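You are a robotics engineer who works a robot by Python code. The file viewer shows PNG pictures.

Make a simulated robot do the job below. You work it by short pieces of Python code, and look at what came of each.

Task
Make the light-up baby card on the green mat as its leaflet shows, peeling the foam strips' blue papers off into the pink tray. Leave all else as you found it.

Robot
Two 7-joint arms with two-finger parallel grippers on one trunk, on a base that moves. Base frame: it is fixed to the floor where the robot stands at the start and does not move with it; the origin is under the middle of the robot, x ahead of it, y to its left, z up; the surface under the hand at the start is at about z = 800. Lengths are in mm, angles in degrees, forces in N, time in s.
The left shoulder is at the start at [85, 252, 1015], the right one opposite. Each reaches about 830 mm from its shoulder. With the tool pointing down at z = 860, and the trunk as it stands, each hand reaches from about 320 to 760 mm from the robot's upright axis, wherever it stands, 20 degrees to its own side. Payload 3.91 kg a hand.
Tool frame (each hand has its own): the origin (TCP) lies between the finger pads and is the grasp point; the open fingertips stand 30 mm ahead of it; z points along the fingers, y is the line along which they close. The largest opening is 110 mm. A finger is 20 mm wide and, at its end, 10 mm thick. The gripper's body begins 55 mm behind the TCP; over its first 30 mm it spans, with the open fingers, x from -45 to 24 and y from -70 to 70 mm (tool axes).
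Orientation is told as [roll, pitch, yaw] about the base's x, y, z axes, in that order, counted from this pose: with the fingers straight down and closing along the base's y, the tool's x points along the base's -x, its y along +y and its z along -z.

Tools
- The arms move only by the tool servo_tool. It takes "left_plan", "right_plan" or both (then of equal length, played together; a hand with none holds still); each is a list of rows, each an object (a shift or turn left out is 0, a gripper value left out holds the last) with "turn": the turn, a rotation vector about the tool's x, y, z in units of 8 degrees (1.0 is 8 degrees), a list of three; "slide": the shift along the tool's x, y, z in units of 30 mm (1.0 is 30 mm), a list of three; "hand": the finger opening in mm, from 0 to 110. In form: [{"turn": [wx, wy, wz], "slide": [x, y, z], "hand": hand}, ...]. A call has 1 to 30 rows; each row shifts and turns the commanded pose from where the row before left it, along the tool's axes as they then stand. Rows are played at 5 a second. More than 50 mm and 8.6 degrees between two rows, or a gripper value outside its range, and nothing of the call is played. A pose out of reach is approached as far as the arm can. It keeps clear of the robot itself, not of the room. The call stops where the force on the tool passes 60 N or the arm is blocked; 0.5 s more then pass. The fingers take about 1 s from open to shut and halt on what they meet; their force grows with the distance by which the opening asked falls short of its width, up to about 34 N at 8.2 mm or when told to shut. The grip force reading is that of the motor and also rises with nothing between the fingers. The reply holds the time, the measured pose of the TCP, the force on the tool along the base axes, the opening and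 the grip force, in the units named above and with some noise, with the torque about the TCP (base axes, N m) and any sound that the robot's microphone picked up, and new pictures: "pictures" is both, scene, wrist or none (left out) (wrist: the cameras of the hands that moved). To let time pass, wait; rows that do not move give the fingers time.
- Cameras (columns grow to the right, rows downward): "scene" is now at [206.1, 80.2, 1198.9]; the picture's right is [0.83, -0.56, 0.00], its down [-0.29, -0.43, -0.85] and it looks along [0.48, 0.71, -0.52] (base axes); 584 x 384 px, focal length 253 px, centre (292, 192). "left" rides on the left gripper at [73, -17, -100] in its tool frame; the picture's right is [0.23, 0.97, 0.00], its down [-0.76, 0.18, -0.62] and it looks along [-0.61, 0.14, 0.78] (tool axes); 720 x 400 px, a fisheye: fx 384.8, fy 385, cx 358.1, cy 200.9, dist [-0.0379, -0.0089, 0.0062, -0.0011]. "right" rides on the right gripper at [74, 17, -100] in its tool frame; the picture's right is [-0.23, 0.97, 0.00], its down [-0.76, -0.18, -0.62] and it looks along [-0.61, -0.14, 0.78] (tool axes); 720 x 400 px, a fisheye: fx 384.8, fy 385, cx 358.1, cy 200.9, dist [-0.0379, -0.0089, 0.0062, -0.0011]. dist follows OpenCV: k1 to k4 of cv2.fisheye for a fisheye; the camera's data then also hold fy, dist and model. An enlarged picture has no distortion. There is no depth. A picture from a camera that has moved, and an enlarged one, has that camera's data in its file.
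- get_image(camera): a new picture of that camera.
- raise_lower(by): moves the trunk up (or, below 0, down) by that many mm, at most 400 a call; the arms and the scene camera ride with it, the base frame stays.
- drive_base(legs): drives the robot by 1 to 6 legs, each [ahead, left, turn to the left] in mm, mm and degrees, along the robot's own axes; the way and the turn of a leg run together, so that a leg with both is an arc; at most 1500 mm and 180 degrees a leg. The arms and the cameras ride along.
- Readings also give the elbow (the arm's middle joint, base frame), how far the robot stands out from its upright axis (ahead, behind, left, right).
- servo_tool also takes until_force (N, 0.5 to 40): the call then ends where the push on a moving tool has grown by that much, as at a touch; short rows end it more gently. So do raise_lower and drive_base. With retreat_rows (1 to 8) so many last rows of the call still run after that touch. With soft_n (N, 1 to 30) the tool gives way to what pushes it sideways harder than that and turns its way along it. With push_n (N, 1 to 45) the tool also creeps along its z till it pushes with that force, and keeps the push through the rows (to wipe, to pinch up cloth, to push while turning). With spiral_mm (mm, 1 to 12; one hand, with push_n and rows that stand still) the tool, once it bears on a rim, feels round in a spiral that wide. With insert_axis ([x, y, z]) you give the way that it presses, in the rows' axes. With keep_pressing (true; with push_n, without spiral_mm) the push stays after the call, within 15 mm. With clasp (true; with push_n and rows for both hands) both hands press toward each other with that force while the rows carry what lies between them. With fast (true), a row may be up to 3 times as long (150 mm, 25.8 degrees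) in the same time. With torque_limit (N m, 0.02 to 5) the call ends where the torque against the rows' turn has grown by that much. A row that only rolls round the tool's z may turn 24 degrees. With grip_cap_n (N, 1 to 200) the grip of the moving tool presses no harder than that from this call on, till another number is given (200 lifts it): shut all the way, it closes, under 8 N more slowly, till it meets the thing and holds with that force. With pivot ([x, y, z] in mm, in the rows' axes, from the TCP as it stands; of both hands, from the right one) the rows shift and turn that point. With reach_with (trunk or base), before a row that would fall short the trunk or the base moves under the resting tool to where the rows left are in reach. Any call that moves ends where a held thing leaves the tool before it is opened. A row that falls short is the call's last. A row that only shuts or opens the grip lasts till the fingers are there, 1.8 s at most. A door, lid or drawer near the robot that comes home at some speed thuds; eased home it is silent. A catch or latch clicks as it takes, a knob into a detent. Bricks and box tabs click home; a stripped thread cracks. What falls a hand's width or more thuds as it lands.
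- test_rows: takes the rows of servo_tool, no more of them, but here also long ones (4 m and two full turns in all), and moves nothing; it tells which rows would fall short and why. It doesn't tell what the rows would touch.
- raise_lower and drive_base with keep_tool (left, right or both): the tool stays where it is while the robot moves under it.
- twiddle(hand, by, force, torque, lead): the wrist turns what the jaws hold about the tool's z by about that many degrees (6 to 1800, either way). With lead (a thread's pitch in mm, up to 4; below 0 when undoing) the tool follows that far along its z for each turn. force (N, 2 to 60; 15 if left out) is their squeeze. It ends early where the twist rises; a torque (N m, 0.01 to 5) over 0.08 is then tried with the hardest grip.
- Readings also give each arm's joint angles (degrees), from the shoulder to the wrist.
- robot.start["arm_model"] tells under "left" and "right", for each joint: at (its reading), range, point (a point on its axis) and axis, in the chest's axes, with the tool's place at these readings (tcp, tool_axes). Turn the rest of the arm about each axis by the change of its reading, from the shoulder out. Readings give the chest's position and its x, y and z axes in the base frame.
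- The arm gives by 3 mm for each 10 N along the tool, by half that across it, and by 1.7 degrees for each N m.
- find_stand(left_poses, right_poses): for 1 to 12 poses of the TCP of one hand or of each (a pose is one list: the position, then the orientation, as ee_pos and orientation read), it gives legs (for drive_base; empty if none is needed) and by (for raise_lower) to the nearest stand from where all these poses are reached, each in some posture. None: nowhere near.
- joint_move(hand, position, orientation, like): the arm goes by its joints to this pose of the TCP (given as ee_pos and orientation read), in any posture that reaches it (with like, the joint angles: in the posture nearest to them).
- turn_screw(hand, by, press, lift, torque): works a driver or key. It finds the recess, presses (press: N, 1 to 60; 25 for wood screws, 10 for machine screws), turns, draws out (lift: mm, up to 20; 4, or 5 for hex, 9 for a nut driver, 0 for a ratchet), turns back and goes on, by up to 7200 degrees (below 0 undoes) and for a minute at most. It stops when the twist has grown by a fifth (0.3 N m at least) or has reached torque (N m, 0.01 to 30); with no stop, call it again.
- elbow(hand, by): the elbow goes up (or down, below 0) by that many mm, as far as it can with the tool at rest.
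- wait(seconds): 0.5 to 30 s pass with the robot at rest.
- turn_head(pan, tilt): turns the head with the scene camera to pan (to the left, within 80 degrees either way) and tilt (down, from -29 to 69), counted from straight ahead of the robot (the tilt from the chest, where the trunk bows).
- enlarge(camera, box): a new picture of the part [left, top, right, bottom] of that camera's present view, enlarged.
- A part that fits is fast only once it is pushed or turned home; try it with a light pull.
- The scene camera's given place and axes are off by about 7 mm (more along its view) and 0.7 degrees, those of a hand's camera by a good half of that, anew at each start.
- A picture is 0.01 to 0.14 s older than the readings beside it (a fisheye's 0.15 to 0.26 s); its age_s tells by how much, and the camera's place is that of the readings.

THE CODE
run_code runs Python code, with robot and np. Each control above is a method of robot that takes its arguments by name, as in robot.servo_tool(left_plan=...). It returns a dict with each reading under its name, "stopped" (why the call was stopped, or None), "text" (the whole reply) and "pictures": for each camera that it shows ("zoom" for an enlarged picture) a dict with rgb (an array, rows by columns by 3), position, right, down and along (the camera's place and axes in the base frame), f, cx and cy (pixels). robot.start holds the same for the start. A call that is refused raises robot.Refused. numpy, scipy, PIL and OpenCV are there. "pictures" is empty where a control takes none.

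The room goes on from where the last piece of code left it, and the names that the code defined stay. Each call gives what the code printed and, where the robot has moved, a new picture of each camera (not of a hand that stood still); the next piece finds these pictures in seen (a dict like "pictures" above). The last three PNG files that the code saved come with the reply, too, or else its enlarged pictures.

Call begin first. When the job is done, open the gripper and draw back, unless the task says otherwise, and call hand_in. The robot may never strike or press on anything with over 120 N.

Request:
begin()

```text
The code runs in /workdir/runs/start0.
t: 0.0
left_ee_pos: [322.3, 363.4, 1030.3]
left_orientation: [0.0, 0.0, -0.1]
left_force: [-0.5, 0.1, 0.2]
left_torque: [-0.01, -0.01, 0.0]
left_finger_gap: 110.0
left_grasp_force: 0.1
left_joint angles: [39.6, 108.9, 28.5, 128.4, -53.8, 102.0, -133.5]
left_elbow: [102.7, 562.7, 1139.3]
right_ee_pos: [361.8, 50.7, 1033.7]
right_orientation: [-0.1, 0.1, -0.1]
right_force: [0.4, 0.5, -0.5]
right_torque: [0.01, 0.01, 0.02]
right_finger_gap: 110.3
right_grasp_force: 0.0
right_joint angles: [137.6, 0.5, -65.0, 99.2, -72.2, 112.0, -75.1]
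right_elbow: [406.3, -230.6, 1102.2]
trunk travel left (down, up): [-275.0, 239.0]
robot x, y, heading: [-3.5, -1.3, 0.3]
stands out: [473.0, 319.0, 640.0, 317.0]
chest position: [68.5, -0.4, 1026.4]
chest axes: [[0.82, 0.0, -0.5723], [0.0, 1.0, 0.0], [0.5723, 0.0, 0.82]]
head pan, tilt: [55.9, 31.5]
at 0 s; pictures: scene, right, left
```

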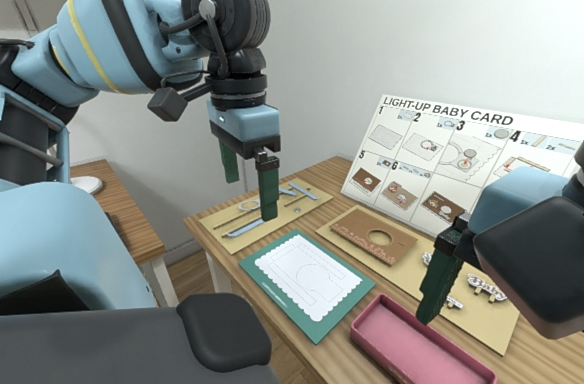

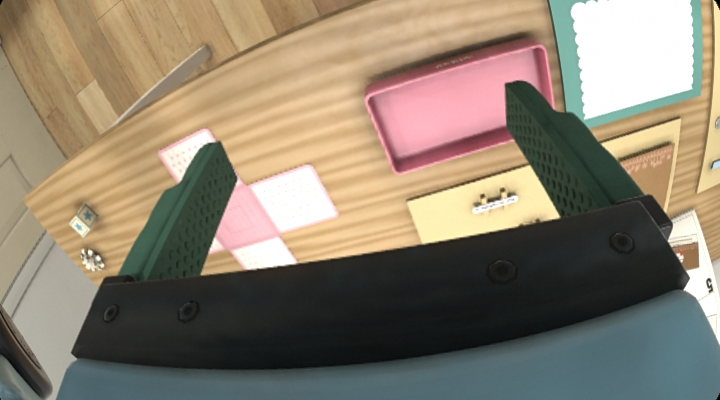

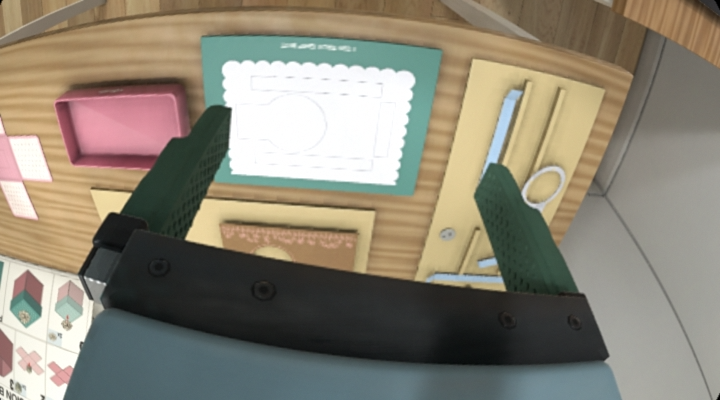

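```python
from PIL import Image
import cv2, time
def save(p,name):
    Image.fromarray(p['rgb'] if isinstance(p,dict) else p).save(name)
r=robot.enlarge(camera='scene',box=[335,85,584,250])
print(r['text'])
print({k:(v if k!='rgb' else v.shape) for k,v in r['pictures']['zoom'].items()})
print(robot.start.keys())
print(robot.start['arm_model'])
```

```text
2.33 times; it has an f, cx and cy of its own
{'position': array([ 206.1,   80.2, 1198.9]), 'right': array([ 0.8284, -0.5601,  0.    ]), 'down': array([-0.2925, -0.4326, -0.8528]), 'along': array([ 0.4777,  0.7065, -0.5222]), 'f': 588.2, 'cx': -95.6, 'cy': 249.0, 'age_s': 0.104, 'rgb': (384, 584, 3)}
dict_keys(['stopped', 'text', 't', 'left_ee_pos', 'left_orientation', 'left_force', 'left_torque', 'left_finger_gap', 'left_grasp_force', 'left_joint angles', 'left_elbow', 'right_ee_pos', 'right_orientation', 'right_force', 'right_torque', 'right_finger_gap', 'right_grasp_force', 'right_joint angles', 'right_elbow', 'trunk travel left (down, up)', 'robot x, y, heading', 'stands out', 'chest position', 'chest axes', 'head pan, tilt', 'pictures', 'arm_model'])
{'left': {'at': [39.61, 108.89, 28.51, 128.41, -53.83, 102.04, -133.55], 'range': [[-66.0, 170.0], [-23.0, 147.0], [-147.0, 147.0], [2.0, 144.0], [-164.0, 164.0], [-115.0, 115.0], [-172.0, 172.0]], 'point': [[20.0, 182.0, 0.0], [20.0, 252.0, 0.0], [-0.6, 346.5, 24.9], [-37.0, 562.2, 110.3], [7.9, 511.9, 187.8], [98.4, 363.8, 304.1], [129.9, 363.8, 259.0]], 'axis': [[0.0, -1.0, 0.0], [0.7704, 0.0, 0.6375], [0.2064, -0.9461, -0.2495], [0.8978, 0.2845, -0.3362], [-0.4331, 0.7089, -0.5567], [0.5943, 0.6889, 0.4149], [-0.5724, 0.0, 0.82]], 'slides': [False, False, False, False, False, False, False], 'tcp': [207.2, 363.8, 148.3], 'tool_axes': [[-0.82, 0.0, -0.5724], [0.0, 1.0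, 0.0], [0.5724, 0.0, -0.82]]}, 'right': {'at': [137.6, 0.52, -65.0, 99.17, -72.25, 111.95, -75.06], 'range': [[-66.0, 170.0], [-23.0, 147.0], [-147.0, 147.0], [2.0, 144.0], [-164.0, 164.0], [-115.0, 115.0], [-172.0, 172.0]], 'point': [[20.0, -182.0, 0.0], [20.0, -252.0, 0.0], [87.3, -252.9, 73.7], [235.2, -227.8, 254.5], [213.4, -135.7, 294.4], [127.7, 51.5, 329.9], [159.2, 51.5, 284.8]], 'axis': [[0.0, -1.0, 0.0], [0.7385, 0.0, -0.6743], [0.6743, -0.0091, 0.7384], [-0.6719, -0.4226, 0.6083], [-0.41, 0.8961, 0.1697], [-0.7923, -0.2578, -0.553], [0.5724, 0.0, -0.82]], 'slides': [False, False, False, False, False, False, False], 'tcp': [236.5, 51.5, 174.1], 'tool_axes': [[-0.82, 0.0, -0.5724], [0.0, 1.0, 0.0], [0.5724, 0.0, -0.82]]}}
at 0 s; pictures: 002_zoom.png
```

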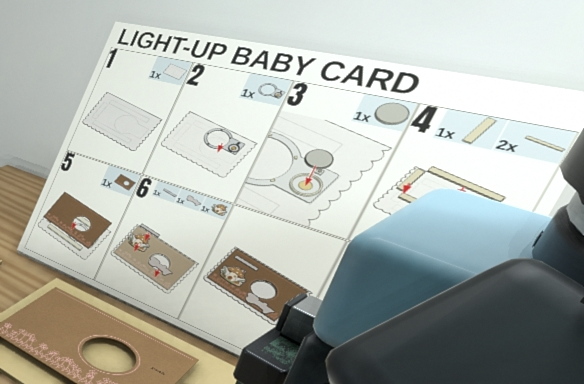

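```python
from scipy.spatial.transform import Rotation as Rot
R0=np.diag([-1.,1,-1])
def ori2R(o): return Rot.from_euler('xyz',o,degrees=True).as_matrix()@R0
def R2ori(R): return Rot.from_matrix(R@R0.T).as_euler('xyz',degrees=True)
S={'last':robot.start}
def upd(r):
    if 'left_ee_pos' in r: S['last']=r
    return r
def pose(h):
    r=S['last']; return np.array(r[h+'_ee_pos'],float),ori2R(r[h+'_orientation'])
def rows_between(p0,Ra,p1,Rb,step=40,astep=7.5,hand=None,n=None):
    d=np.array(p1,float)-p0
    rv=Rot.from_matrix(Ra.T@Rb).as_rotvec()
    if n is None: n=int(max(1,np.ceil(np.linalg.norm(d)/step),np.ceil(np.degrees(np.linalg.norm(rv))/astep)))
    rows=[];R=Ra.copy()
    for i in range(n):
        row={'slide':(R.T@d/n/30).tolist(),'turn':(np.degrees(rv)/n/8).tolist()}
        if hand is not None: row['hand']=float(hand)
        rows.append(row); R=R@Rot.from_rotvec(rv/n).as_matrix()
    return rows
def brief(r,hs=('left','right')):
    s='t=%.1f stop=%s'%(r['t'],r['stopped'])
    for h in hs:
        s+='\n %s p=%s o=%s F=%s T=%s gap=%s gf=%s'%(h,r[h+'_ee_pos'],r[h+'_orientation'],r[h+'_force'],r[h+'_torque'],r[h+'_finger_gap'],r[h+'_grasp_force'])
    known=('t:','left_','right_','trunk travel','robot x','stands out','chest ','head pan')
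    for l in r['text'].split('\n'):
        if not l.startswith(known): s+='\n  | '+l
    print(s)
def move(h,p=None,o=None,hand=None,step=40,astep=7.5,dp=None,quiet=False,extra=0,**kw):
    p0,Ra=pose(h)
    if p is None: p=p0+(np.array(dp,float) if dp is not None else 0)
    Rb=Ra if o is None else (o if np.shape(o)==(3,3) else ori2R(o))
    rows=rows_between(p0,Ra,p,Rb,step,astep,hand)+[{}]*extra
    while rows:
        r=upd(robot.servo_tool(**{h+'_plan':rows[:30]},**kw)); rows=rows[30:]
        if r['stopped']: break
    if not quiet: brief(r,(h,))
    return r
r=move('right',[380,-200,1033],[0,0,0])
print(r['text'])
r=robot.enlarge(camera='scene',box=[335,85,584,250])
```

```text
t=0.7 stop=None
 right p=[364.1, 31.2, 1034.8] o=[0.0, 0.1, -0.1] F=[-0.7, 0.3, -0.1] T=[-0.02, 0.0, 0.01] gap=110.3 gf=0.1
  | right hand out of reach, approached as far as the arm can: row 1 (row 1: the arm would meet the robot's body; short by 15.0 mm and 0.0 degrees)
  | right joints allow a turn about the tool's z of: [10.0, -90.0]
t: 0.7
left_ee_pos: [322.4, 363.7, 1029.8]
left_orientation: [0.0, 0.1, -0.1]
left_force: [0.0, -0.1, -0.8]
left_torque: [0.0, -0.01, -0.01]
left_finger_gap: 110.0
left_grasp_force: 0.1
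left_joint angles: [38.9, 108.3, 27.8, 129.1, -54.8, 101.4, -133.3]
left_elbow: [101.1, 562.4, 1142.0]
right_ee_pos: [364.1, 31.2, 1034.8]
right_orientation: [0.0, 0.1, -0.1]
right_force: [-0.7, 0.3, -0.1]
right_torque: [-0.02, 0.0, 0.01]
right_finger_gap: 110.3
right_grasp_force: 0.1
right_joint angles: [136.4, 4.3, -65.2, 103.0, -71.5, 111.4, -75.2]
right_elbow: [407.1, -249.8, 1101.5]
right hand out of reach, approached as far as the arm can: row 1 (row 1: the arm would meet the robot's body; short by 15.0 mm and 0.0 degrees)
right joints allow a turn about the tool's z of: [10.0, -90.0]
trunk travel left (down, up): [-275.0, 239.0]
robot x, y, heading: [-3.5, -1.3, 0.3]
stands out: [474.0, 318.0, 641.0, 321.0]
chest position: [67.5, 0.5, 1033.8]
chest axes: [[0.8238, -0.0002, -0.5669], [0.0, 1.0, -0.0003], [0.5669, 0.0003, 0.8238]]
head pan, tilt: [55.9, 31.5]
at 1 s; pictures: scene, right, 004_zoom.png
```

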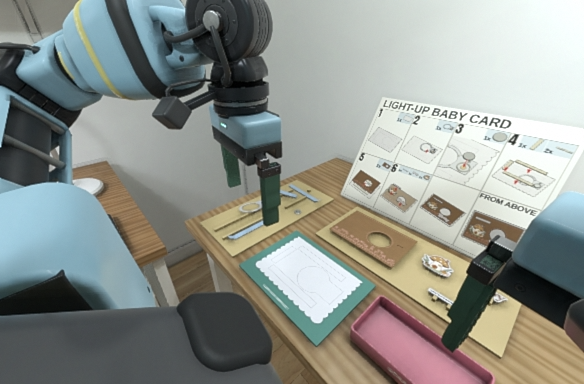

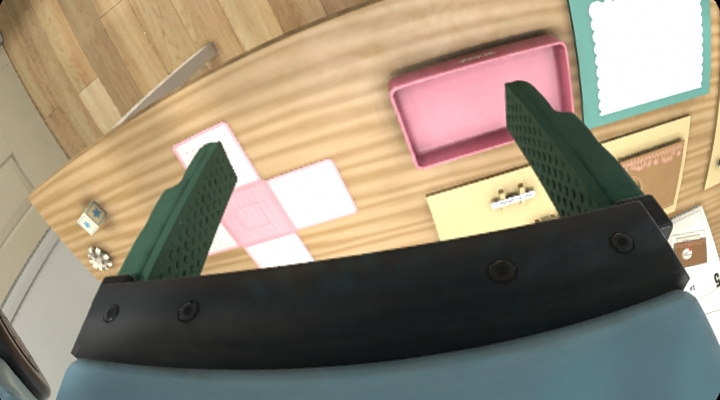

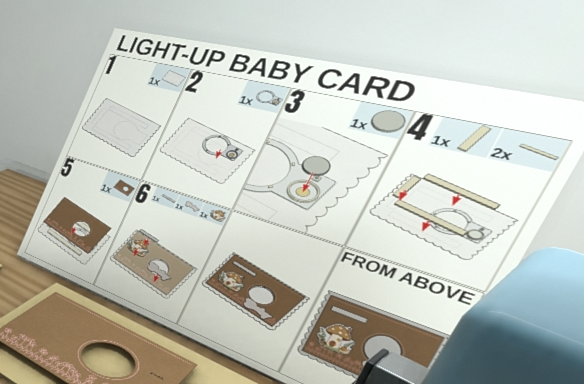

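```python
p0,Ra=pose('right')
for tgt in ([430,-50,1000],[400,-200,980],[420,0,1030],[364,0,980]):
    rows=rows_between(p0,Ra,tgt,R0)
    print(tgt,robot.test_rows(right_plan=rows)['text'])
```

```text
[430, -50, 1000] every row is in reach
[400, -200, 980] every row is in reach
[420, 0, 1030] every row is in reach
[364, 0, 980] every row is in reach
at 1 s; pictures: scene
```

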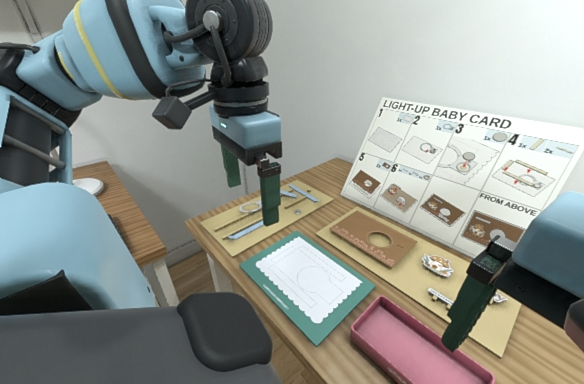

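```python
r=move('right',[400,-200,985],[0,0,0])
r=upd(robot.turn_head(pan=35,tilt=28))
save(r['pictures']['scene'],'a.png')
print({k:v for k,v in r['pictures']['scene'].items() if k!='rgb'})
```

```text
t=1.1 stop=None
 right p=[364.2, 28.7, 1035.3] o=[-0.1, 0.1, -0.1] F=[-0.9, 0.9, 0.8] T=[-0.05, 0.0, 0.01] gap=110.3 gf=0.1
  | right hand out of reach, approached as far as the arm can: row 1 (row 1: the arm would meet the robot's body; short by 38.0 mm and 0.0 degrees)
  | right joints allow a turn about the tool's z of: [0.0, -90.0]
{'position': array([ 230.5,   56.4, 1212.2]), 'right': array([ 0.5728, -0.8197,  0.    ]), 'down': array([-0.3855, -0.2694, -0.8825]), 'along': array([ 0.7234,  0.5055, -0.4703]), 'f': 252.7, 'cx': 292.0, 'cy': 192.0, 'age_s': 0.13}
at 2 s; pictures: scene, a.png
```

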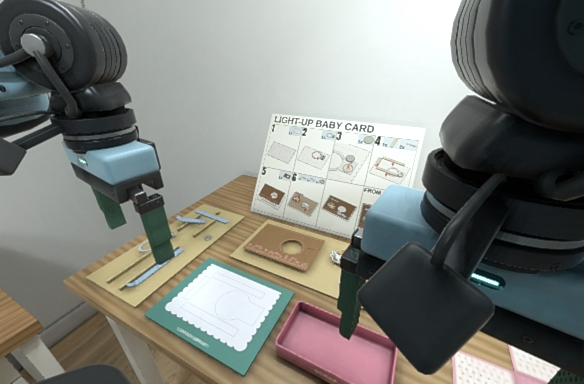

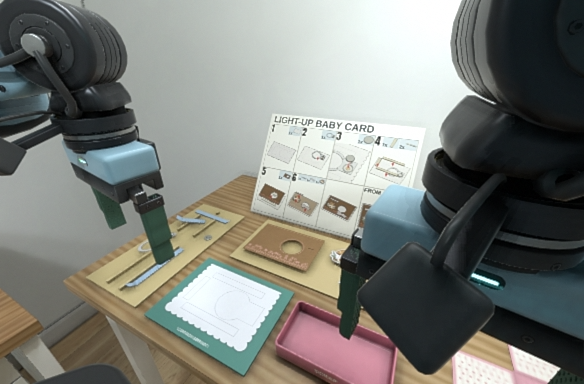

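```python
r=move('right',[430,25,1010],[0,0,0])
if abs(r['right_ee_pos'][0]-430)<5:
    r=move('right',[430,-200,1000],[0,0,0])
```

```text
t=3.2 stop=None
 right p=[430.2, 24.3, 1007.4] o=[-0.2, 0.2, -0.1] F=[0.6, -0.6, -0.1] T=[0.03, -0.02, 0.0] gap=110.3 gf=0.0
  | right joints allow a turn about the tool's z of: [270.0, -80.0]
t=4.9 stop=None
 right p=[430.0, -198.6, 1001.4] o=[0.1, -0.1, -0.1] F=[-0.8, -0.1, -0.8] T=[0.02, 0.0, -0.01] gap=110.3 gf=0.0
  | right joints allow a turn about the tool's z of: [280.0, -70.0]
at 5 s; pictures: scene, right
```

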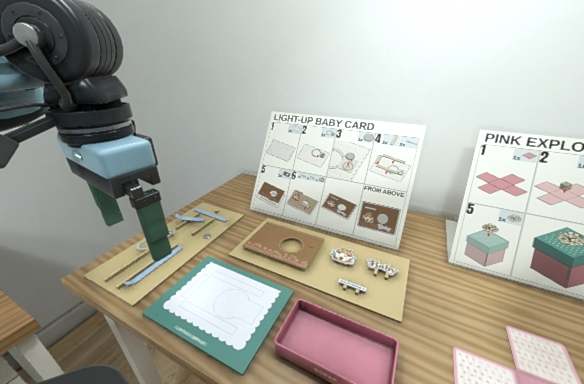

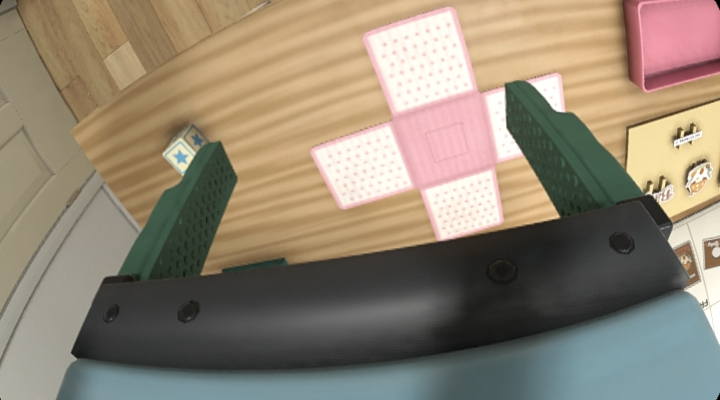

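```python
def zoom(cam,box,name=None):
    p=robot.enlarge(camera=cam,box=[float(b) for b in box])['pictures']['zoom']
    if name: save(p,name)
    return p
zoom('scene',[255,120,345,180],'a.png')
zoom('scene',[330,125,425,190],'b.png')
zoom('scene',[250,160,340,225],'c.png')
```

```text
at 5 s; pictures: a.png, b.png, c.png
```

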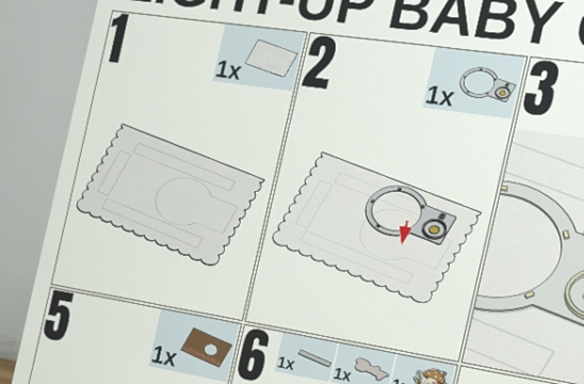

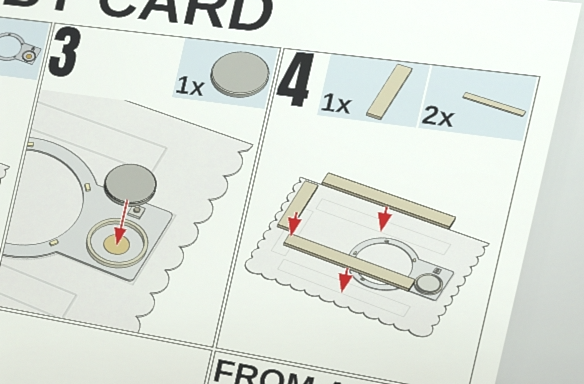

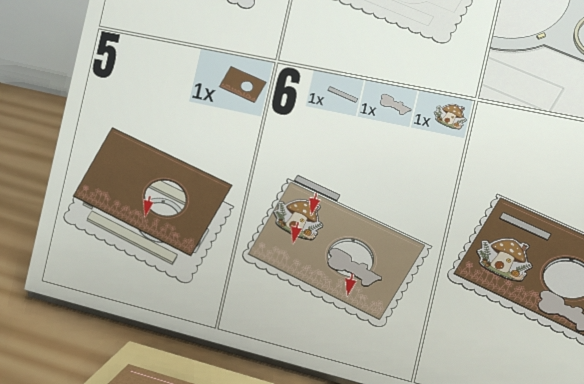

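```python
zoom('scene',[318,180,418,246],'a.png')
zoom('scene',[320,235,420,301],'b.png')
zoom('scene',[85,195,250,310],'c.png')
```

```text
at 5 s; pictures: a.png, b.png, c.png
```

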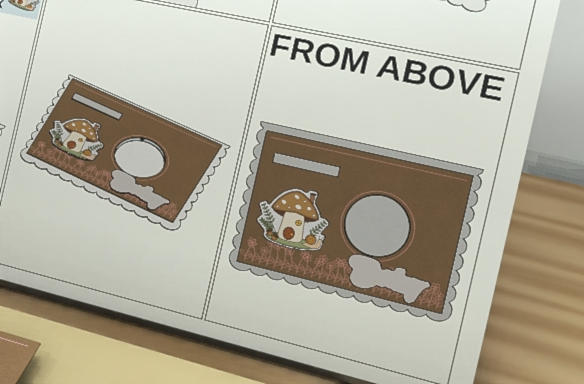

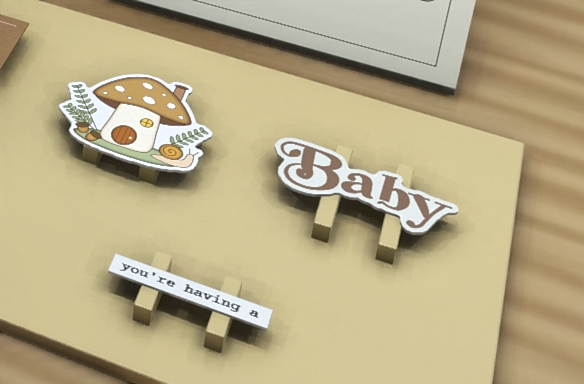

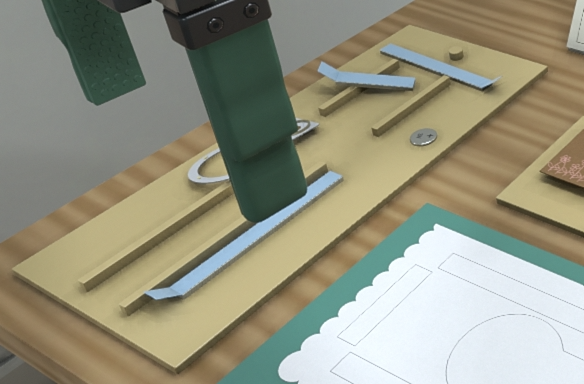

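```python
def proj(c,P):
    P=np.asarray(P,float); d=P-np.array(c['position'])
    x=d@np.array(c['right']); y=d@np.array(c['down']); z=d@np.array(c['along'])
    if 'dist' in c and c['dist'] is not None:
        k=c['dist']; rr=np.hypot(x,y)+1e-9; th=np.arctan2(rr,z)
        td=th*(1+k[0]*th**2+k[1]*th**4+k[2]*th**6+k[3]*th**8)
        return np.stack([c['cx']+c['f']*td*x/rr,c['cy']+c.get('fy',c['f'])*td*y/rr],-1)
    z=np.where(z>1e-6,z,1e-6)
    return np.stack([c['cx']+c['f']*x/z,c['cy']+c['f']*y/z],-1)
def ray(c,u,v):
    a=(u-c['cx'])/c['f']; b=(v-c['cy'])/c.get('fy',c['f'])
    if 'dist' in c and c['dist'] is not None:
        k=c['dist']; td=np.hypot(a,b)+1e-12; th=td
        for _ in range(20): th=td/(1+k[0]*th**2+k[1]*th**4+k[2]*th**6+k[3]*th**8)
        d=np.array([np.sin(th)*a/td,np.sin(th)*b/td,np.cos(th)])
    else: d=np.array([a,b,1.])
    d=d[0]*np.array(c['right'])+d[1]*np.array(c['down'])+d[2]*np.array(c['along'])
    return d/np.linalg.norm(d)
def bp(c,u,v,z):
    d=ray(c,u,v); p=np.array(c['position']); return p+d*(z-p[2])/d[2]
def tri(obs):
    A=np.zeros((3,3));b=np.zeros(3)
    for c,u,v in obs:
        d=ray(c,u,v); M=np.eye(3)-np.outer(d,d); A+=M; b+=M@np.array(c['position'])
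    P=np.linalg.solve(A,b)
    res=[np.linalg.norm(np.cross(P-np.array(c['position']),ray(c,u,v))) for c,u,v in obs]
    return P,np.round(res,2)
def ortho(c,xr,yr,z,s=4,grid=10,name=None,raw=False):
    # picture: up=+x, left=+y
    H=int((xr[1]-xr[0])*s);W=int((yr[1]-yr[0])*s)
    X,Y=np.meshgrid(xr[1]-(np.arange(H)+.5)/s,yr[1]-(np.arange(W)+.5)/s,indexing='ij')
    uv=proj(c,np.stack([X,Y,np.full_like(X,z)],-1)).astype(np.float32)
    im=cv2.remap(c['rgb'],uv[...,0]-PIXOFF,uv[...,1]-PIXOFF,cv2.INTER_CUBIC)
    if raw: return im
    if grid:
        ov=im.copy()
        for x in np.arange(np.ceil(xr[0]/grid)*grid,xr[1],grid):
            r_=int((xr[1]-x)*s); cv2.line(ov,(0,r_),(W,r_),(255,0,0),1)
        for y in np.arange(np.ceil(yr[0]/grid)*grid,yr[1],grid):
            c_=int((yr[1]-y)*s); cv2.line(ov,(c_,0),(c_,H),(255,0,0),1)
        im=cv2.addWeighted(ov,.25,im,.75,0)
        for x in np.arange(np.ceil(xr[0]/grid)*grid,xr[1],grid):
            cv2.putText(im,'%d'%x,(0,int((xr[1]-x)*s)+4),0,.38,(0,0,200),1,cv2.LINE_AA)
        for y in np.arange(np.ceil(yr[0]/grid)*grid,yr[1],grid):
            cv2.putText(im,'%d'%y,(int((yr[1]-y)*s)-11,11),0,.38,(0,0,200),1,cv2.LINE_AA)
    if name: save(im,name)
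    return im
PIXOFF=0.0
sc=robot.get_image(camera='scene')['pictures']['scene']
lc=robot.get_image(camera='left')['pictures']['left']
print({k:v for k,v in lc.items() if k!='rgb'})
ortho(sc,(240,700),(-50,650),802,s=1.6,grid=50,name='a.png')
ortho(lc,(240,700),(-50,650),802,s=1.6,grid=50,name='b.png');
```

```text
{'position': array([ 250.2,  346.6, 1130. ]), 'right': array([-0.2272,  0.9738, -0.0012]), 'down': array([0.7617, 0.1785, 0.623 ]), 'along': array([ 0.6069,  0.1407, -0.7823]), 'f': 384.8, 'cx': 358.1, 'cy': 200.9, 'fy': 385.0, 'dist': array([-0.0379, -0.0089,  0.0062, -0.0011]), 'model': 'fisheye', 'age_s': 0.223}
at 5 s; pictures: a.png, b.png
```

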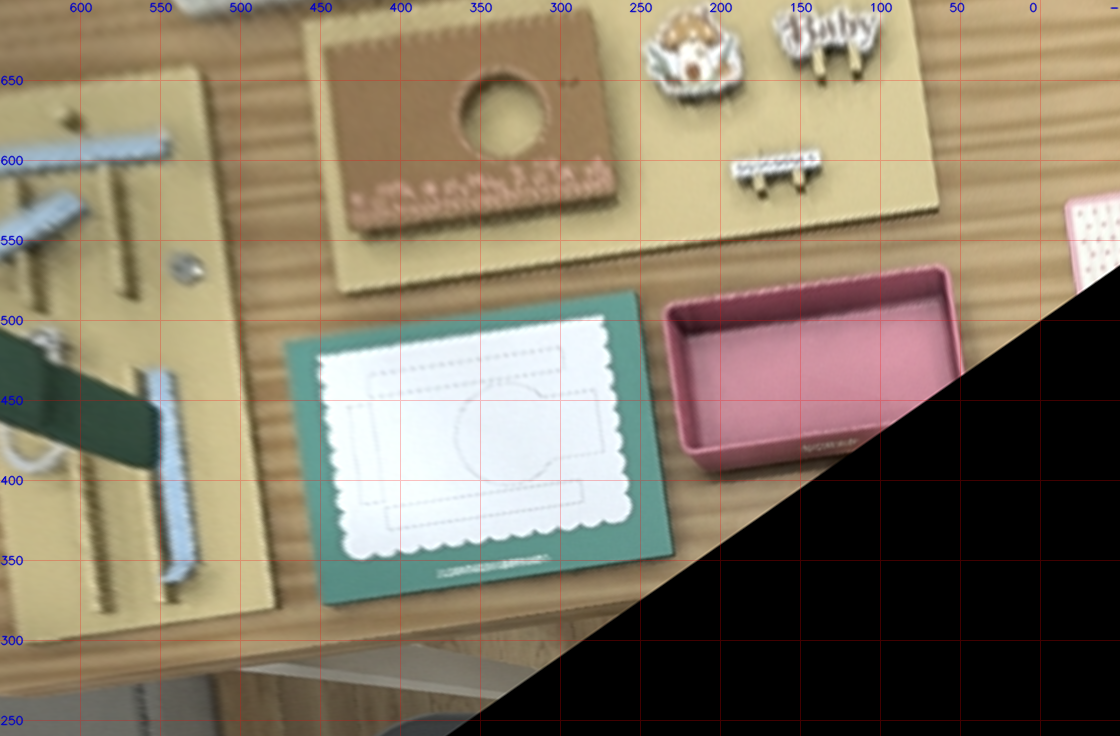

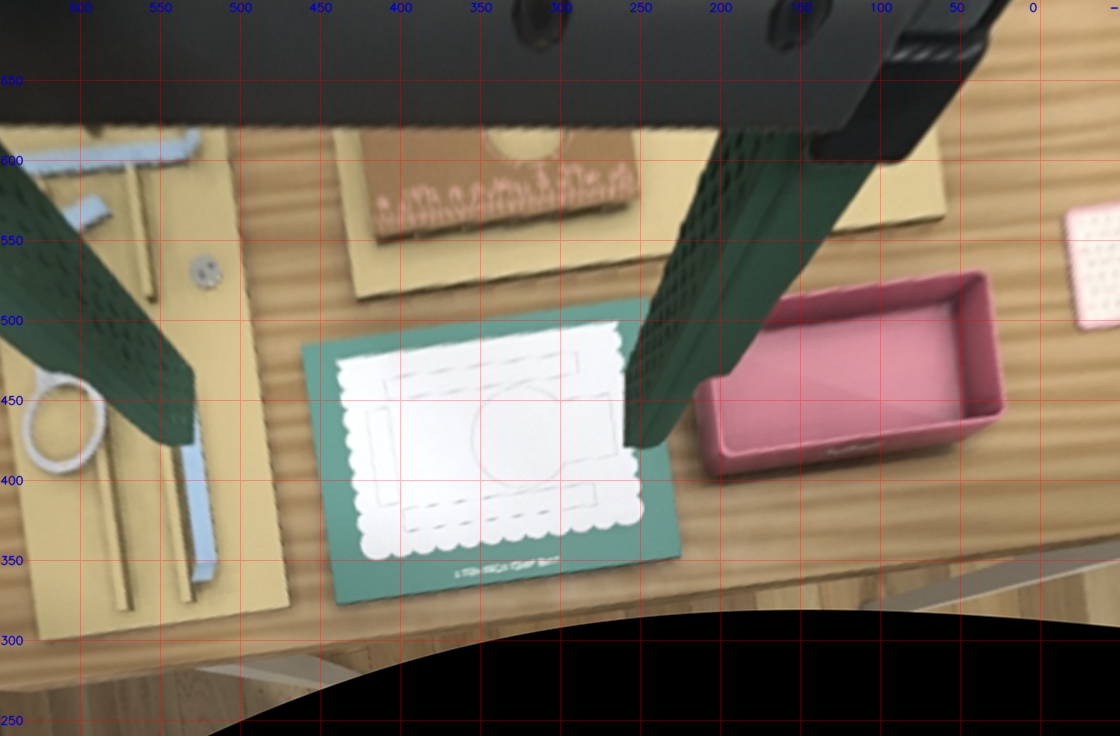

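```python
r=upd(robot.turn_head(pan=80,tilt=50)); save(r['pictures']['scene'],'a.png'); c1=r['pictures']['scene']
r=upd(robot.turn_head(pan=0,tilt=60)); save(r['pictures']['scene'],'b.png'); c2=r['pictures']['scene']
r=upd(robot.turn_head(pan=50,tilt=35));
```

```text
at 10 s; pictures: scene, a.png, b.png
```

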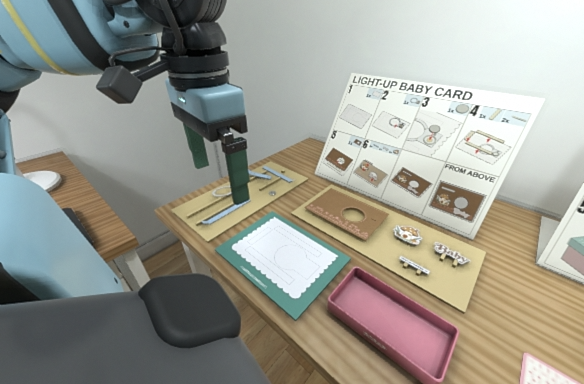

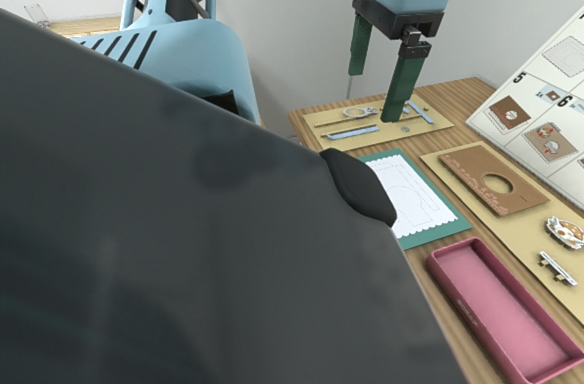

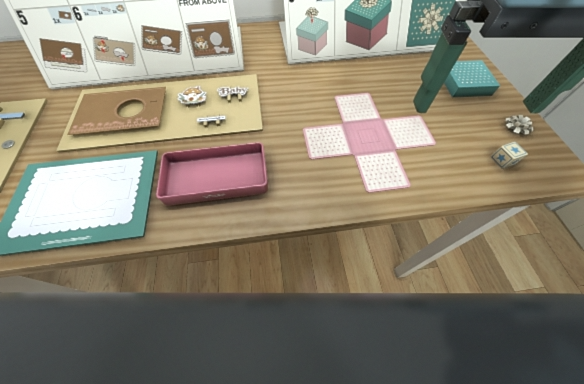

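```python
sc=r['pictures']['scene']
print(bp(sc,137,245,800),bp(sc,62,150,800),bp(sc,100,268,800),bp(sc,155,205,800),bp(sc,310,140,800))
r=move('left',[400,560,960],[0,0,0],pictures='wrist')
lc=robot.get_image(camera='left')['pictures']['left']
ortho(lc,(300,660),(460,700),806,s=3,grid=20,name='a.png');
```

```text
[201.69595232 564.40362958 800.        ] [ 113.85357373 1232.20080315  800.        ] [132.65488001 545.66173282 800.        ] [271.67876707 683.30409109 800.        ] [852.5651504  727.68608659 800.        ]
t=11.6 stop=None
 left p=[399.1, 562.8, 959.9] o=[-0.2, 0.1, 0.0] F=[0.4, 1.0, -0.6] T=[0.01, -0.03, 0.03] gap=110.0 gf=0.1
  | left joints allow a turn about the tool's z of: [0.0, -340.0]
at 12 s; pictures: scene, left, a.png
```

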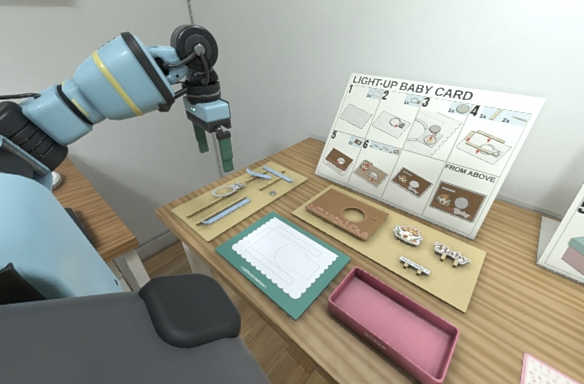

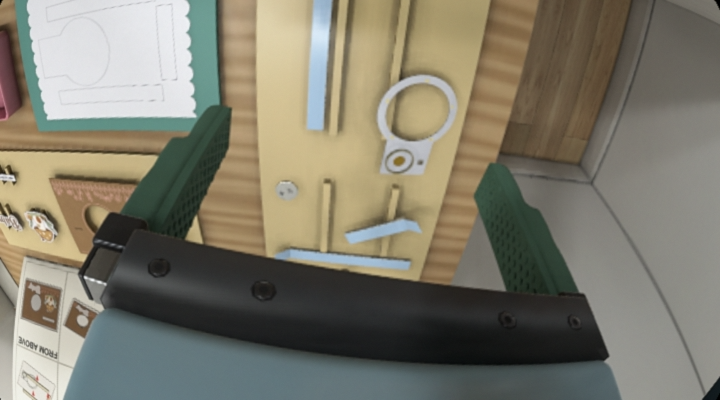

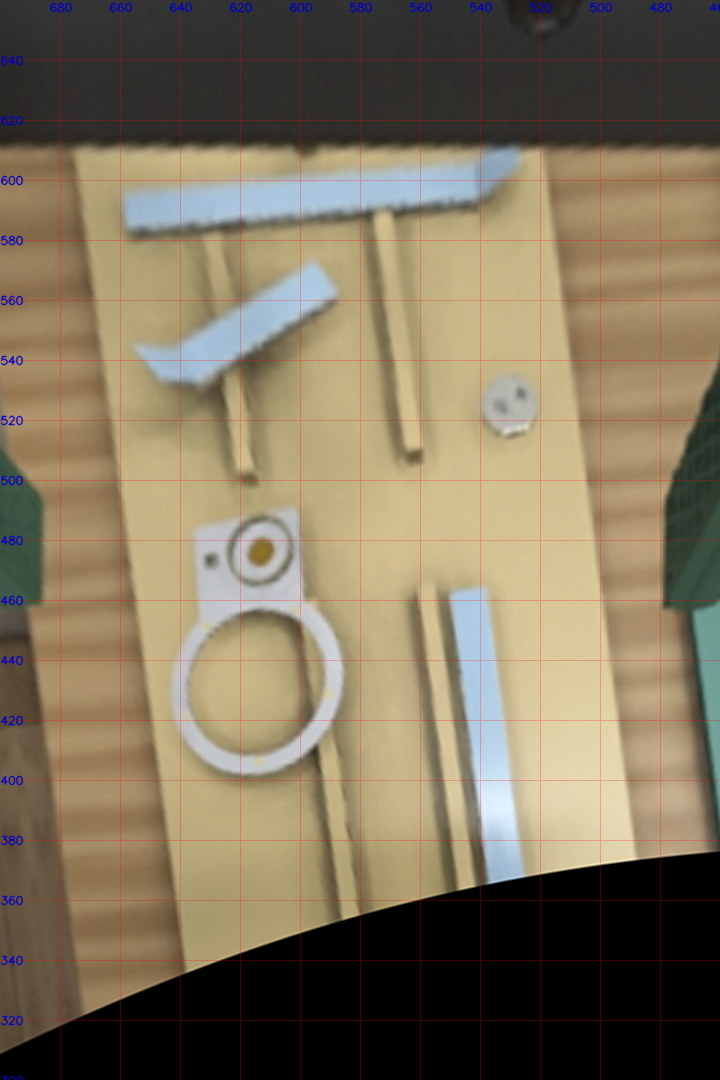

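```python
V={}
V['a1']=zoom('left',[330,60,510,190],'a.png')
V['a2']=zoom('left',[260,160,440,290],'b.png')
V['a3']=zoom('scene',[200,155,310,230],'c.png')
print({k:(v if k!='rgb' else v.shape) for k,v in V['a1'].items()})
```

```text
{'position': array([ 326.8,  546.1, 1059.9]), 'right': array([-0.2268,  0.974 , -0.0021]), 'down': array([0.764 , 0.1793, 0.6197]), 'along': array([ 0.604 ,  0.1389, -0.7848]), 'f': 1381.0, 'cx': 106.6, 'cy': 664.1, 'age_s': 0.231, 'rgb': (720, 720, 3)}
at 12 s; pictures: a.png, b.png, c.png
```

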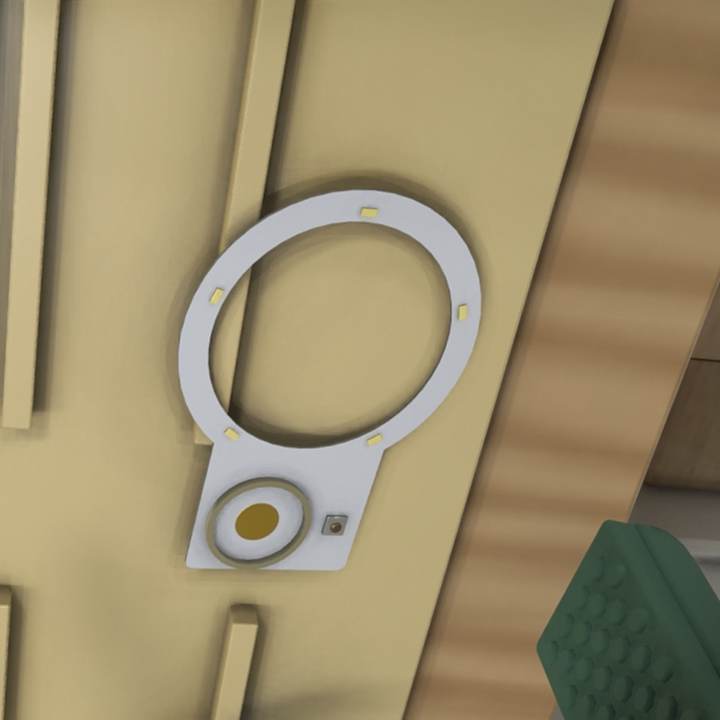

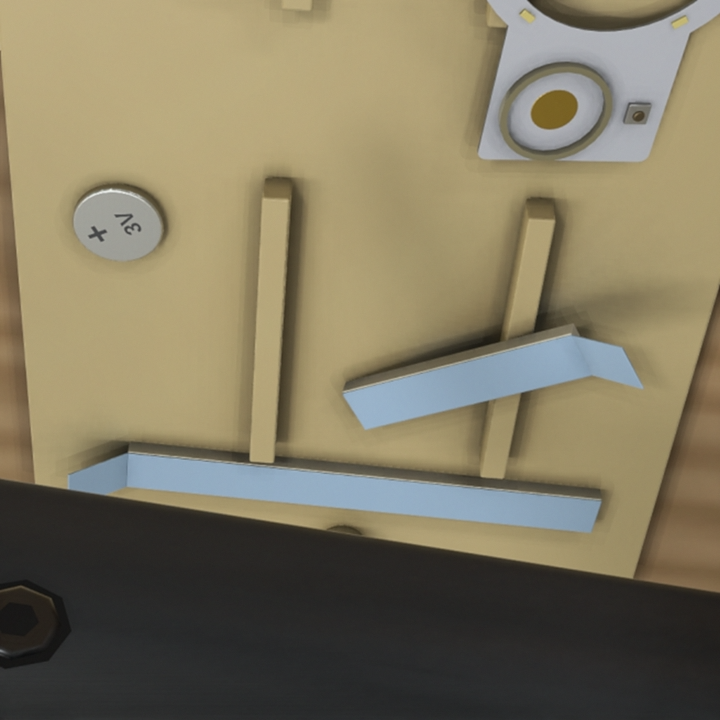

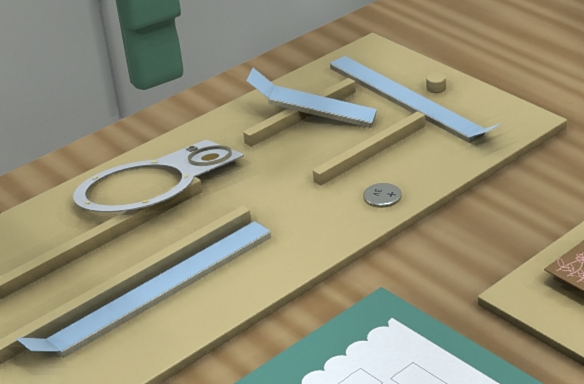

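```python
r=move('left',[400,380,980],[0,0,8],pictures='none')
r=upd(robot.drive_base(legs=[[-20,150,8]]))
print(r['text'])
r=upd(robot.turn_head(pan=25,tilt=42))
```

```text
t=13.0 stop=None
 left p=[400.1, 377.4, 978.5] o=[0.5, 0.2, 8.2] F=[1.1, 0.0, 0.4] T=[0.01, 0.02, -0.02] gap=110.0 gf=0.1
  | left joints allow a turn about the tool's z of: [40.0, -320.0]
t: 14.8
left_ee_pos: [312.4, 578.2, 977.9]
left_orientation: [0.0, -0.2, 16.2]
left_force: [0.1, -0.3, 0.0]
left_torque: [0.0, -0.01, 0.02]
left_finger_gap: 110.0
left_grasp_force: 0.0
left_joint angles: [23.6, 116.0, 25.9, 120.1, -61.8, 88.0, -133.8]
left_elbow: [35.3, 704.9, 1165.3]
right_ee_pos: [423.3, 14.3, 1001.7]
right_orientation: [-0.1, -0.1, 8.1]
right_force: [0.2, 0.8, -0.1]
right_torque: [-0.03, -0.01, 0.01]
right_finger_gap: 110.3
right_grasp_force: 0.1
right_joint angles: [143.8, 46.5, -80.4, 115.9, -67.5, 104.5, -106.6]
right_elbow: [354.6, -275.8, 1104.6]
trunk travel left (down, up): [-276.0, 239.0]
robot x, y, heading: [-30.8, 150.7, 8.1]
stands out: [477.0, 319.0, 627.0, 540.0]
chest position: [37.0, 158.2, 1028.5]
chest axes: [[0.8124, 0.1155, -0.5715], [-0.1416, 0.9899, -0.0013], [0.5656, 0.082, 0.8206]]
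head pan, tilt: [50.0, 35.0]
at 16 s; pictures: scene, right, left
```

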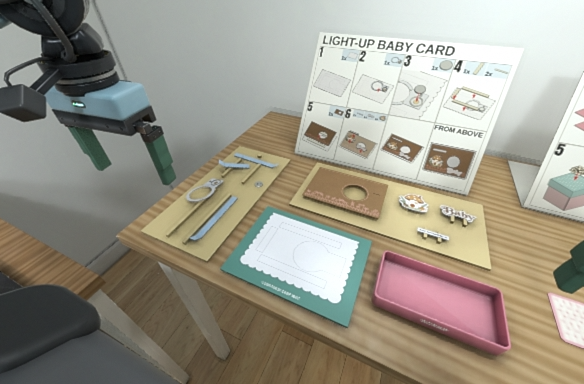

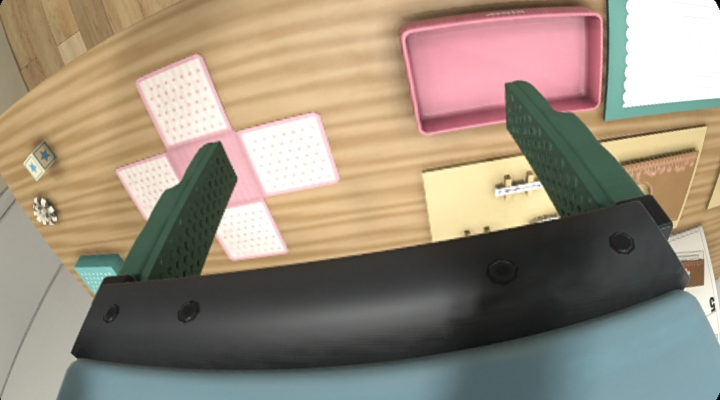

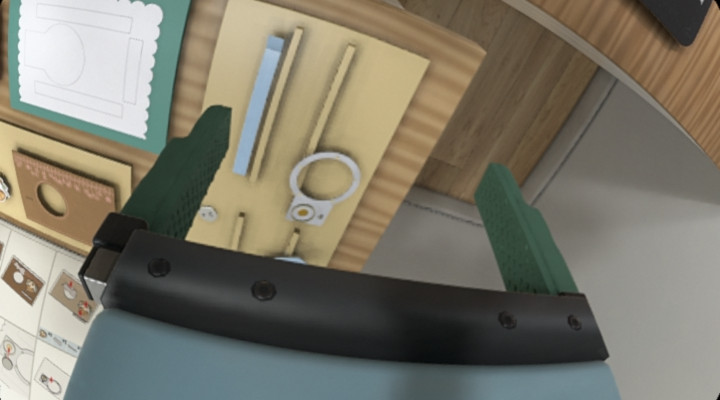

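```python
lc=seen['left']
print('wall corner',bp(lc,527,213,0),bp(lc,610,70,0))
r=move('left',[390,345,930],[0,0,8],extra=2)
for i in range(4):
    c=robot.get_image(camera='left')['pictures']['left']; print(c['position'],c['along'],c['right'])
for i in range(3):
    r=upd(robot.wait(seconds=0.5)); print(r['left_ee_pos'],r['left_orientation'])
def look(cam,P,half,name=None):
    c=robot.get_image(camera=cam)['pictures'][cam]
    P=np.array(P,float); uv=proj(c,P); d=np.linalg.norm(P-c['position']); h=c['f']*half/d
    H,W=c['rgb'].shape[:2]
    hv=h if cam!='scene' else h*H/W
    box=[max(0,uv[0]-h),max(0,uv[1]-hv),min(W,uv[0]+h),min(H,uv[1]+hv)]
    return zoom(cam,box,name)
c=look('left',[425,345,803],90,'a.png')
ortho(c,(340,510),(240,450),803,s=4,name='b.png');
```

```text
wall corner [ 723.1922135  1583.18354572    0.        ] [  81.65325473 1433.16495014    0.        ]
t=18.6 stop=None
 left p=[387.9, 347.2, 929.3] o=[-0.1, -0.2, 8.1] F=[0.2, -0.4, 0.3] T=[0.02, 0.01, 0.01] gap=110.0 gf=0.1
  | left joints allow a turn about the tool's z of: [70.0, -280.0]
[ 318.8  320.4 1029. ] [ 0.5838  0.225  -0.7801] [-0.3619  0.9322 -0.0019]
[ 318.8  320.4 1029. ] [ 0.5838  0.225  -0.7801] [-0.3619  0.9322 -0.0019]
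[ 318.8  320.4 1029. ] [ 0.5838  0.225  -0.7801] [-0.3619  0.9322 -0.0019]
[ 318.8  320.4 1029. ] [ 0.5838  0.225  -0.7801] [-0.3619  0.9322 -0.0019]
[387.9, 347.2, 929.4] [-0.1, -0.2, 8.1]
[387.9, 347.2, 929.4] [-0.1, -0.2, 8.1]
[387.9, 347.2, 929.4] [0.0, -0.2, 8.1]
at 20 s; pictures: scene, left, a.png, b.png
```

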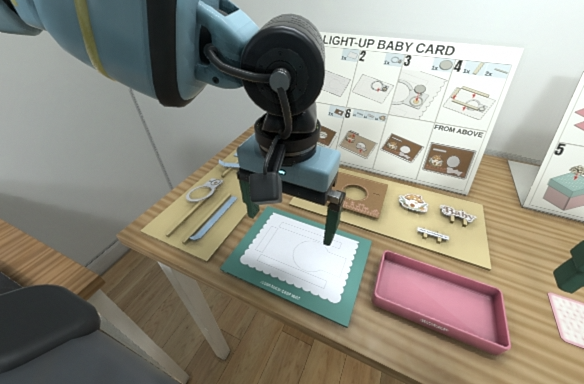

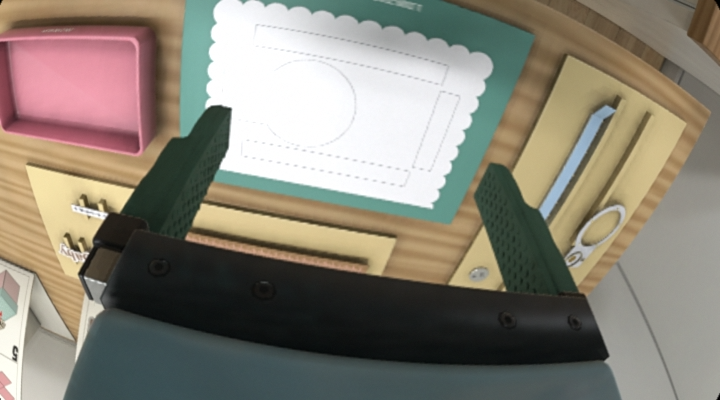

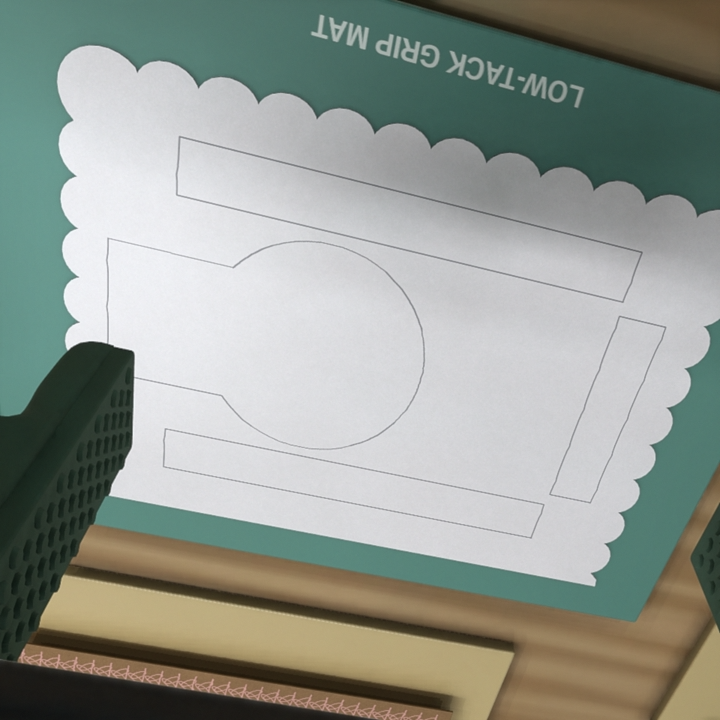

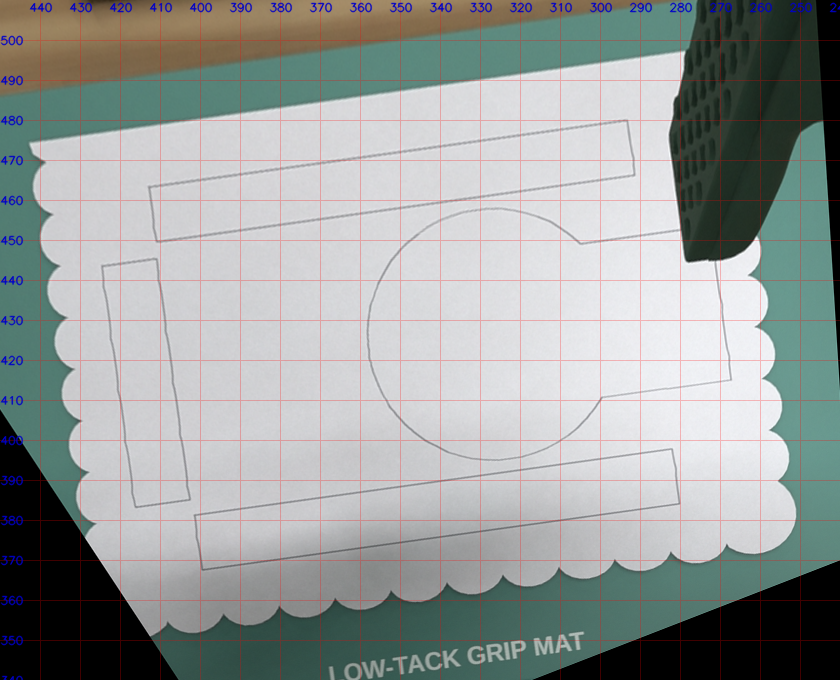

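```python
def goto(h,p,o=None,tol=0.4,n=3,**kw):
    kw.setdefault('pictures','none')
    R=pose(h)[1] if o is None else (o if np.shape(o)==(3,3) else ori2R(o))
    for i in range(n):
        r=move(h,p,R,quiet=True,extra=1,**kw)
        p1,R1=pose(h)
        if r['stopped'] or 'out of reach' in r['text']: brief(r,(h,)); break
        if np.linalg.norm(p1-np.array(p))<tol and np.degrees(Rot.from_matrix(R1.T@R).magnitude())<0.25: break
    return r
CC=np.array([422,345,803.])
calL=[]
def calview(h,store,yaw,z,back,roll=0,pitch=0):
    a=np.radians(yaw); p=np.array([CC[0]-back*np.cos(a),CC[1]-back*np.sin(a),z])
    R=Rot.from_euler('z',yaw,degrees=True).as_matrix()@ori2R([roll,pitch,0])
    r=move(h,p,R,quiet=True,extra=3,pictures='none'); 
    if r['stopped'] or 'out of reach' in r['text']: brief(r,(h,))
    r=upd(robot.wait(seconds=0.5))
    c=look(h,CC,85); c['tcp']=pose(h); store.append(c)
    print(yaw,z,np.round(p,1),r[h+'_ee_pos'],r[h+'_orientation'],r[h+'_elbow'])
for a in [(8,930,45),(8,880,20),(-35,920,40),(50,900,30),(98,940,50),(98,880,15),(140,920,40),(188,900,30),(188,950,55),(98,920,10,0,-15),(8,920,10,0,15),(8,920,40,15,0)]:
    calview('left',calL,*a)
ims=[ortho(c,(340,510),(240,450),803,s=1.5,raw=True) for c in calL]
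save(np.vstack([np.hstack(ims[i:i+4]) for i in (0,4,8)]),'a.png')
```

```text
8 930 [377.4 338.7 930. ] [377.9, 338.8, 928.6] [-0.2, 0.1, 8.0] [229.8, 601.2, 1185.6]
8 880 [402.2 342.2 880. ] [403.9, 342.6, 881.8] [0.0, 0.0, 8.0] [254.0, 603.9, 1146.8]
-35 920 [389.2 367.9 920. ] [388.9, 366.8, 920.0] [0.0, 0.0, -35.2] [231.6, 628.7, 1144.3]
50 900 [402.7 322.  900. ] [404.0, 323.4, 899.4] [0.0, -0.2, 50.2] [281.3, 606.8, 1070.9]
t=29.6 stop=None
 left p=[402.9, 322.7, 900.6] o=[0.0, -0.2, 50.6] F=[0.5, 0.0, 0.4] T=[-0.02, 0.0, 0.03] gap=110.0 gf=0.1
  | left hand out of reach, approached as far as the arm can: row 1 (row 1: joint 2 at its end (1 is at the shoulder); short by 8.0 mm and 6.0 degrees)
  | left joints allow a turn about the tool's z of: [110.0, -230.0]
98 940 [429.  295.5 940. ] [402.9, 322.6, 900.5] [0.0, -0.2, 50.6] [281.0, 604.7, 1070.3]
98 880 [424.1 330.1 880. ] [423.3, 331.6, 879.0] [0.0, 0.1, 98.2] [282.2, 606.4, 1063.3]
t=33.6 stop=None
 left p=[425.7, 331.5, 880.5] o=[0.0, 0.0, 99.3] F=[0.0, 1.0, 0.4] T=[-0.03, 0.02, 0.02] gap=110.0 gf=0.0
  | left hand out of reach, approached as far as the arm can: row 1 (row 1: joint 2 at its end (1 is at the shoulder); short by 8.0 mm and 6.0 degrees)
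  | left joints allow a turn about the tool's z of: [160.0, -180.0]
140 920 [452.6 319.3 920. ] [425.6, 331.6, 880.9] [0.0, 0.0, 99.3] [282.2, 604.5, 1059.5]
188 900 [451.7 349.2 900. ] [452.7, 349.9, 899.9] [0.3, 0.0, -172.0] [279.1, 605.2, 1086.0]
t=38.2 stop=None
 left p=[456.0, 350.9, 908.6] o=[0.3, 0.1, -172.0] F=[-0.4, -0.2, 0.0] T=[-0.02, 0.01, -0.02] gap=110.0 gf=0.1
  | left hand out of reach, approached as far as the arm can: row 1 (row 1: joint 2 at its end (1 is at the shoulder); short by 19.0 mm and 0.0 degrees)
  | left joints allow a turn about the tool's z of: [240.0, -100.0]
188 950 [476.5 352.7 950. ] [455.9, 350.9, 908.2] [0.2, 0.0, -171.9] [279.9, 603.6, 1082.1]
t=39.2 stop=None
 left p=[454.7, 353.2, 908.7] o=[0.1, -0.5, -175.0] F=[-0.3, 0.7, -0.4] T=[0.03, -0.04, 0.04] gap=110.0 gf=0.0
  | left hand out of reach, approached as far as the arm can: row 1 (row 1: joint 2 at its end (1 is at the shoulder); short by 3.0 mm and 4.0 degrees)
  | left joints allow a turn about the tool's z of: [230.0, -100.0]
98 920 [423.4 335.1 920. ] [454.7, 353.0, 908.6] [0.0, -0.5, -174.9] [280.3, 605.8, 1070.1]
t=44.9 stop=None
 left p=[414.3, 345.4, 918.5] o=[1.7, 15.0, 19.8] F=[0.3, 0.7, 0.6] T=[0.01, -0.01, 0.04] gap=110.0 gf=0.1
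  | left hand out of reach, approached as far as the arm can: row 23 (row 23: joint 2 at its end (1 is at the shoulder); short by 2.0 mm and 4.0 degrees)
  | left joints allow a turn about the tool's z of: [70.0, -270.0]
8 920 [412.1 343.6 920. ] [414.4, 345.4, 918.8] [1.7, 14.9, 19.8] [281.1, 605.4, 1083.7]
t=46.1 stop=None
 left p=[411.2, 347.6, 919.7] o=[3.2, 12.6, 18.6] F=[0.2, 0.2, -0.3] T=[0.02, 0.0, 0.01] gap=110.0 gf=0.0
  | left hand out of reach, approached as far as the arm can: row 1 (row 1: joint 2 at its end (1 is at the shoulder); short by 5.0 mm and 3.0 degrees)
  | left joints allow a turn about the tool's z of: [70.0, -270.0]
8 920 [382.4 339.4 920. ] [411.4, 347.6, 919.9] [3.2, 12.6, 18.6] [286.0, 605.3, 1055.0]
at 47 s; pictures: scene, left, a.png
```

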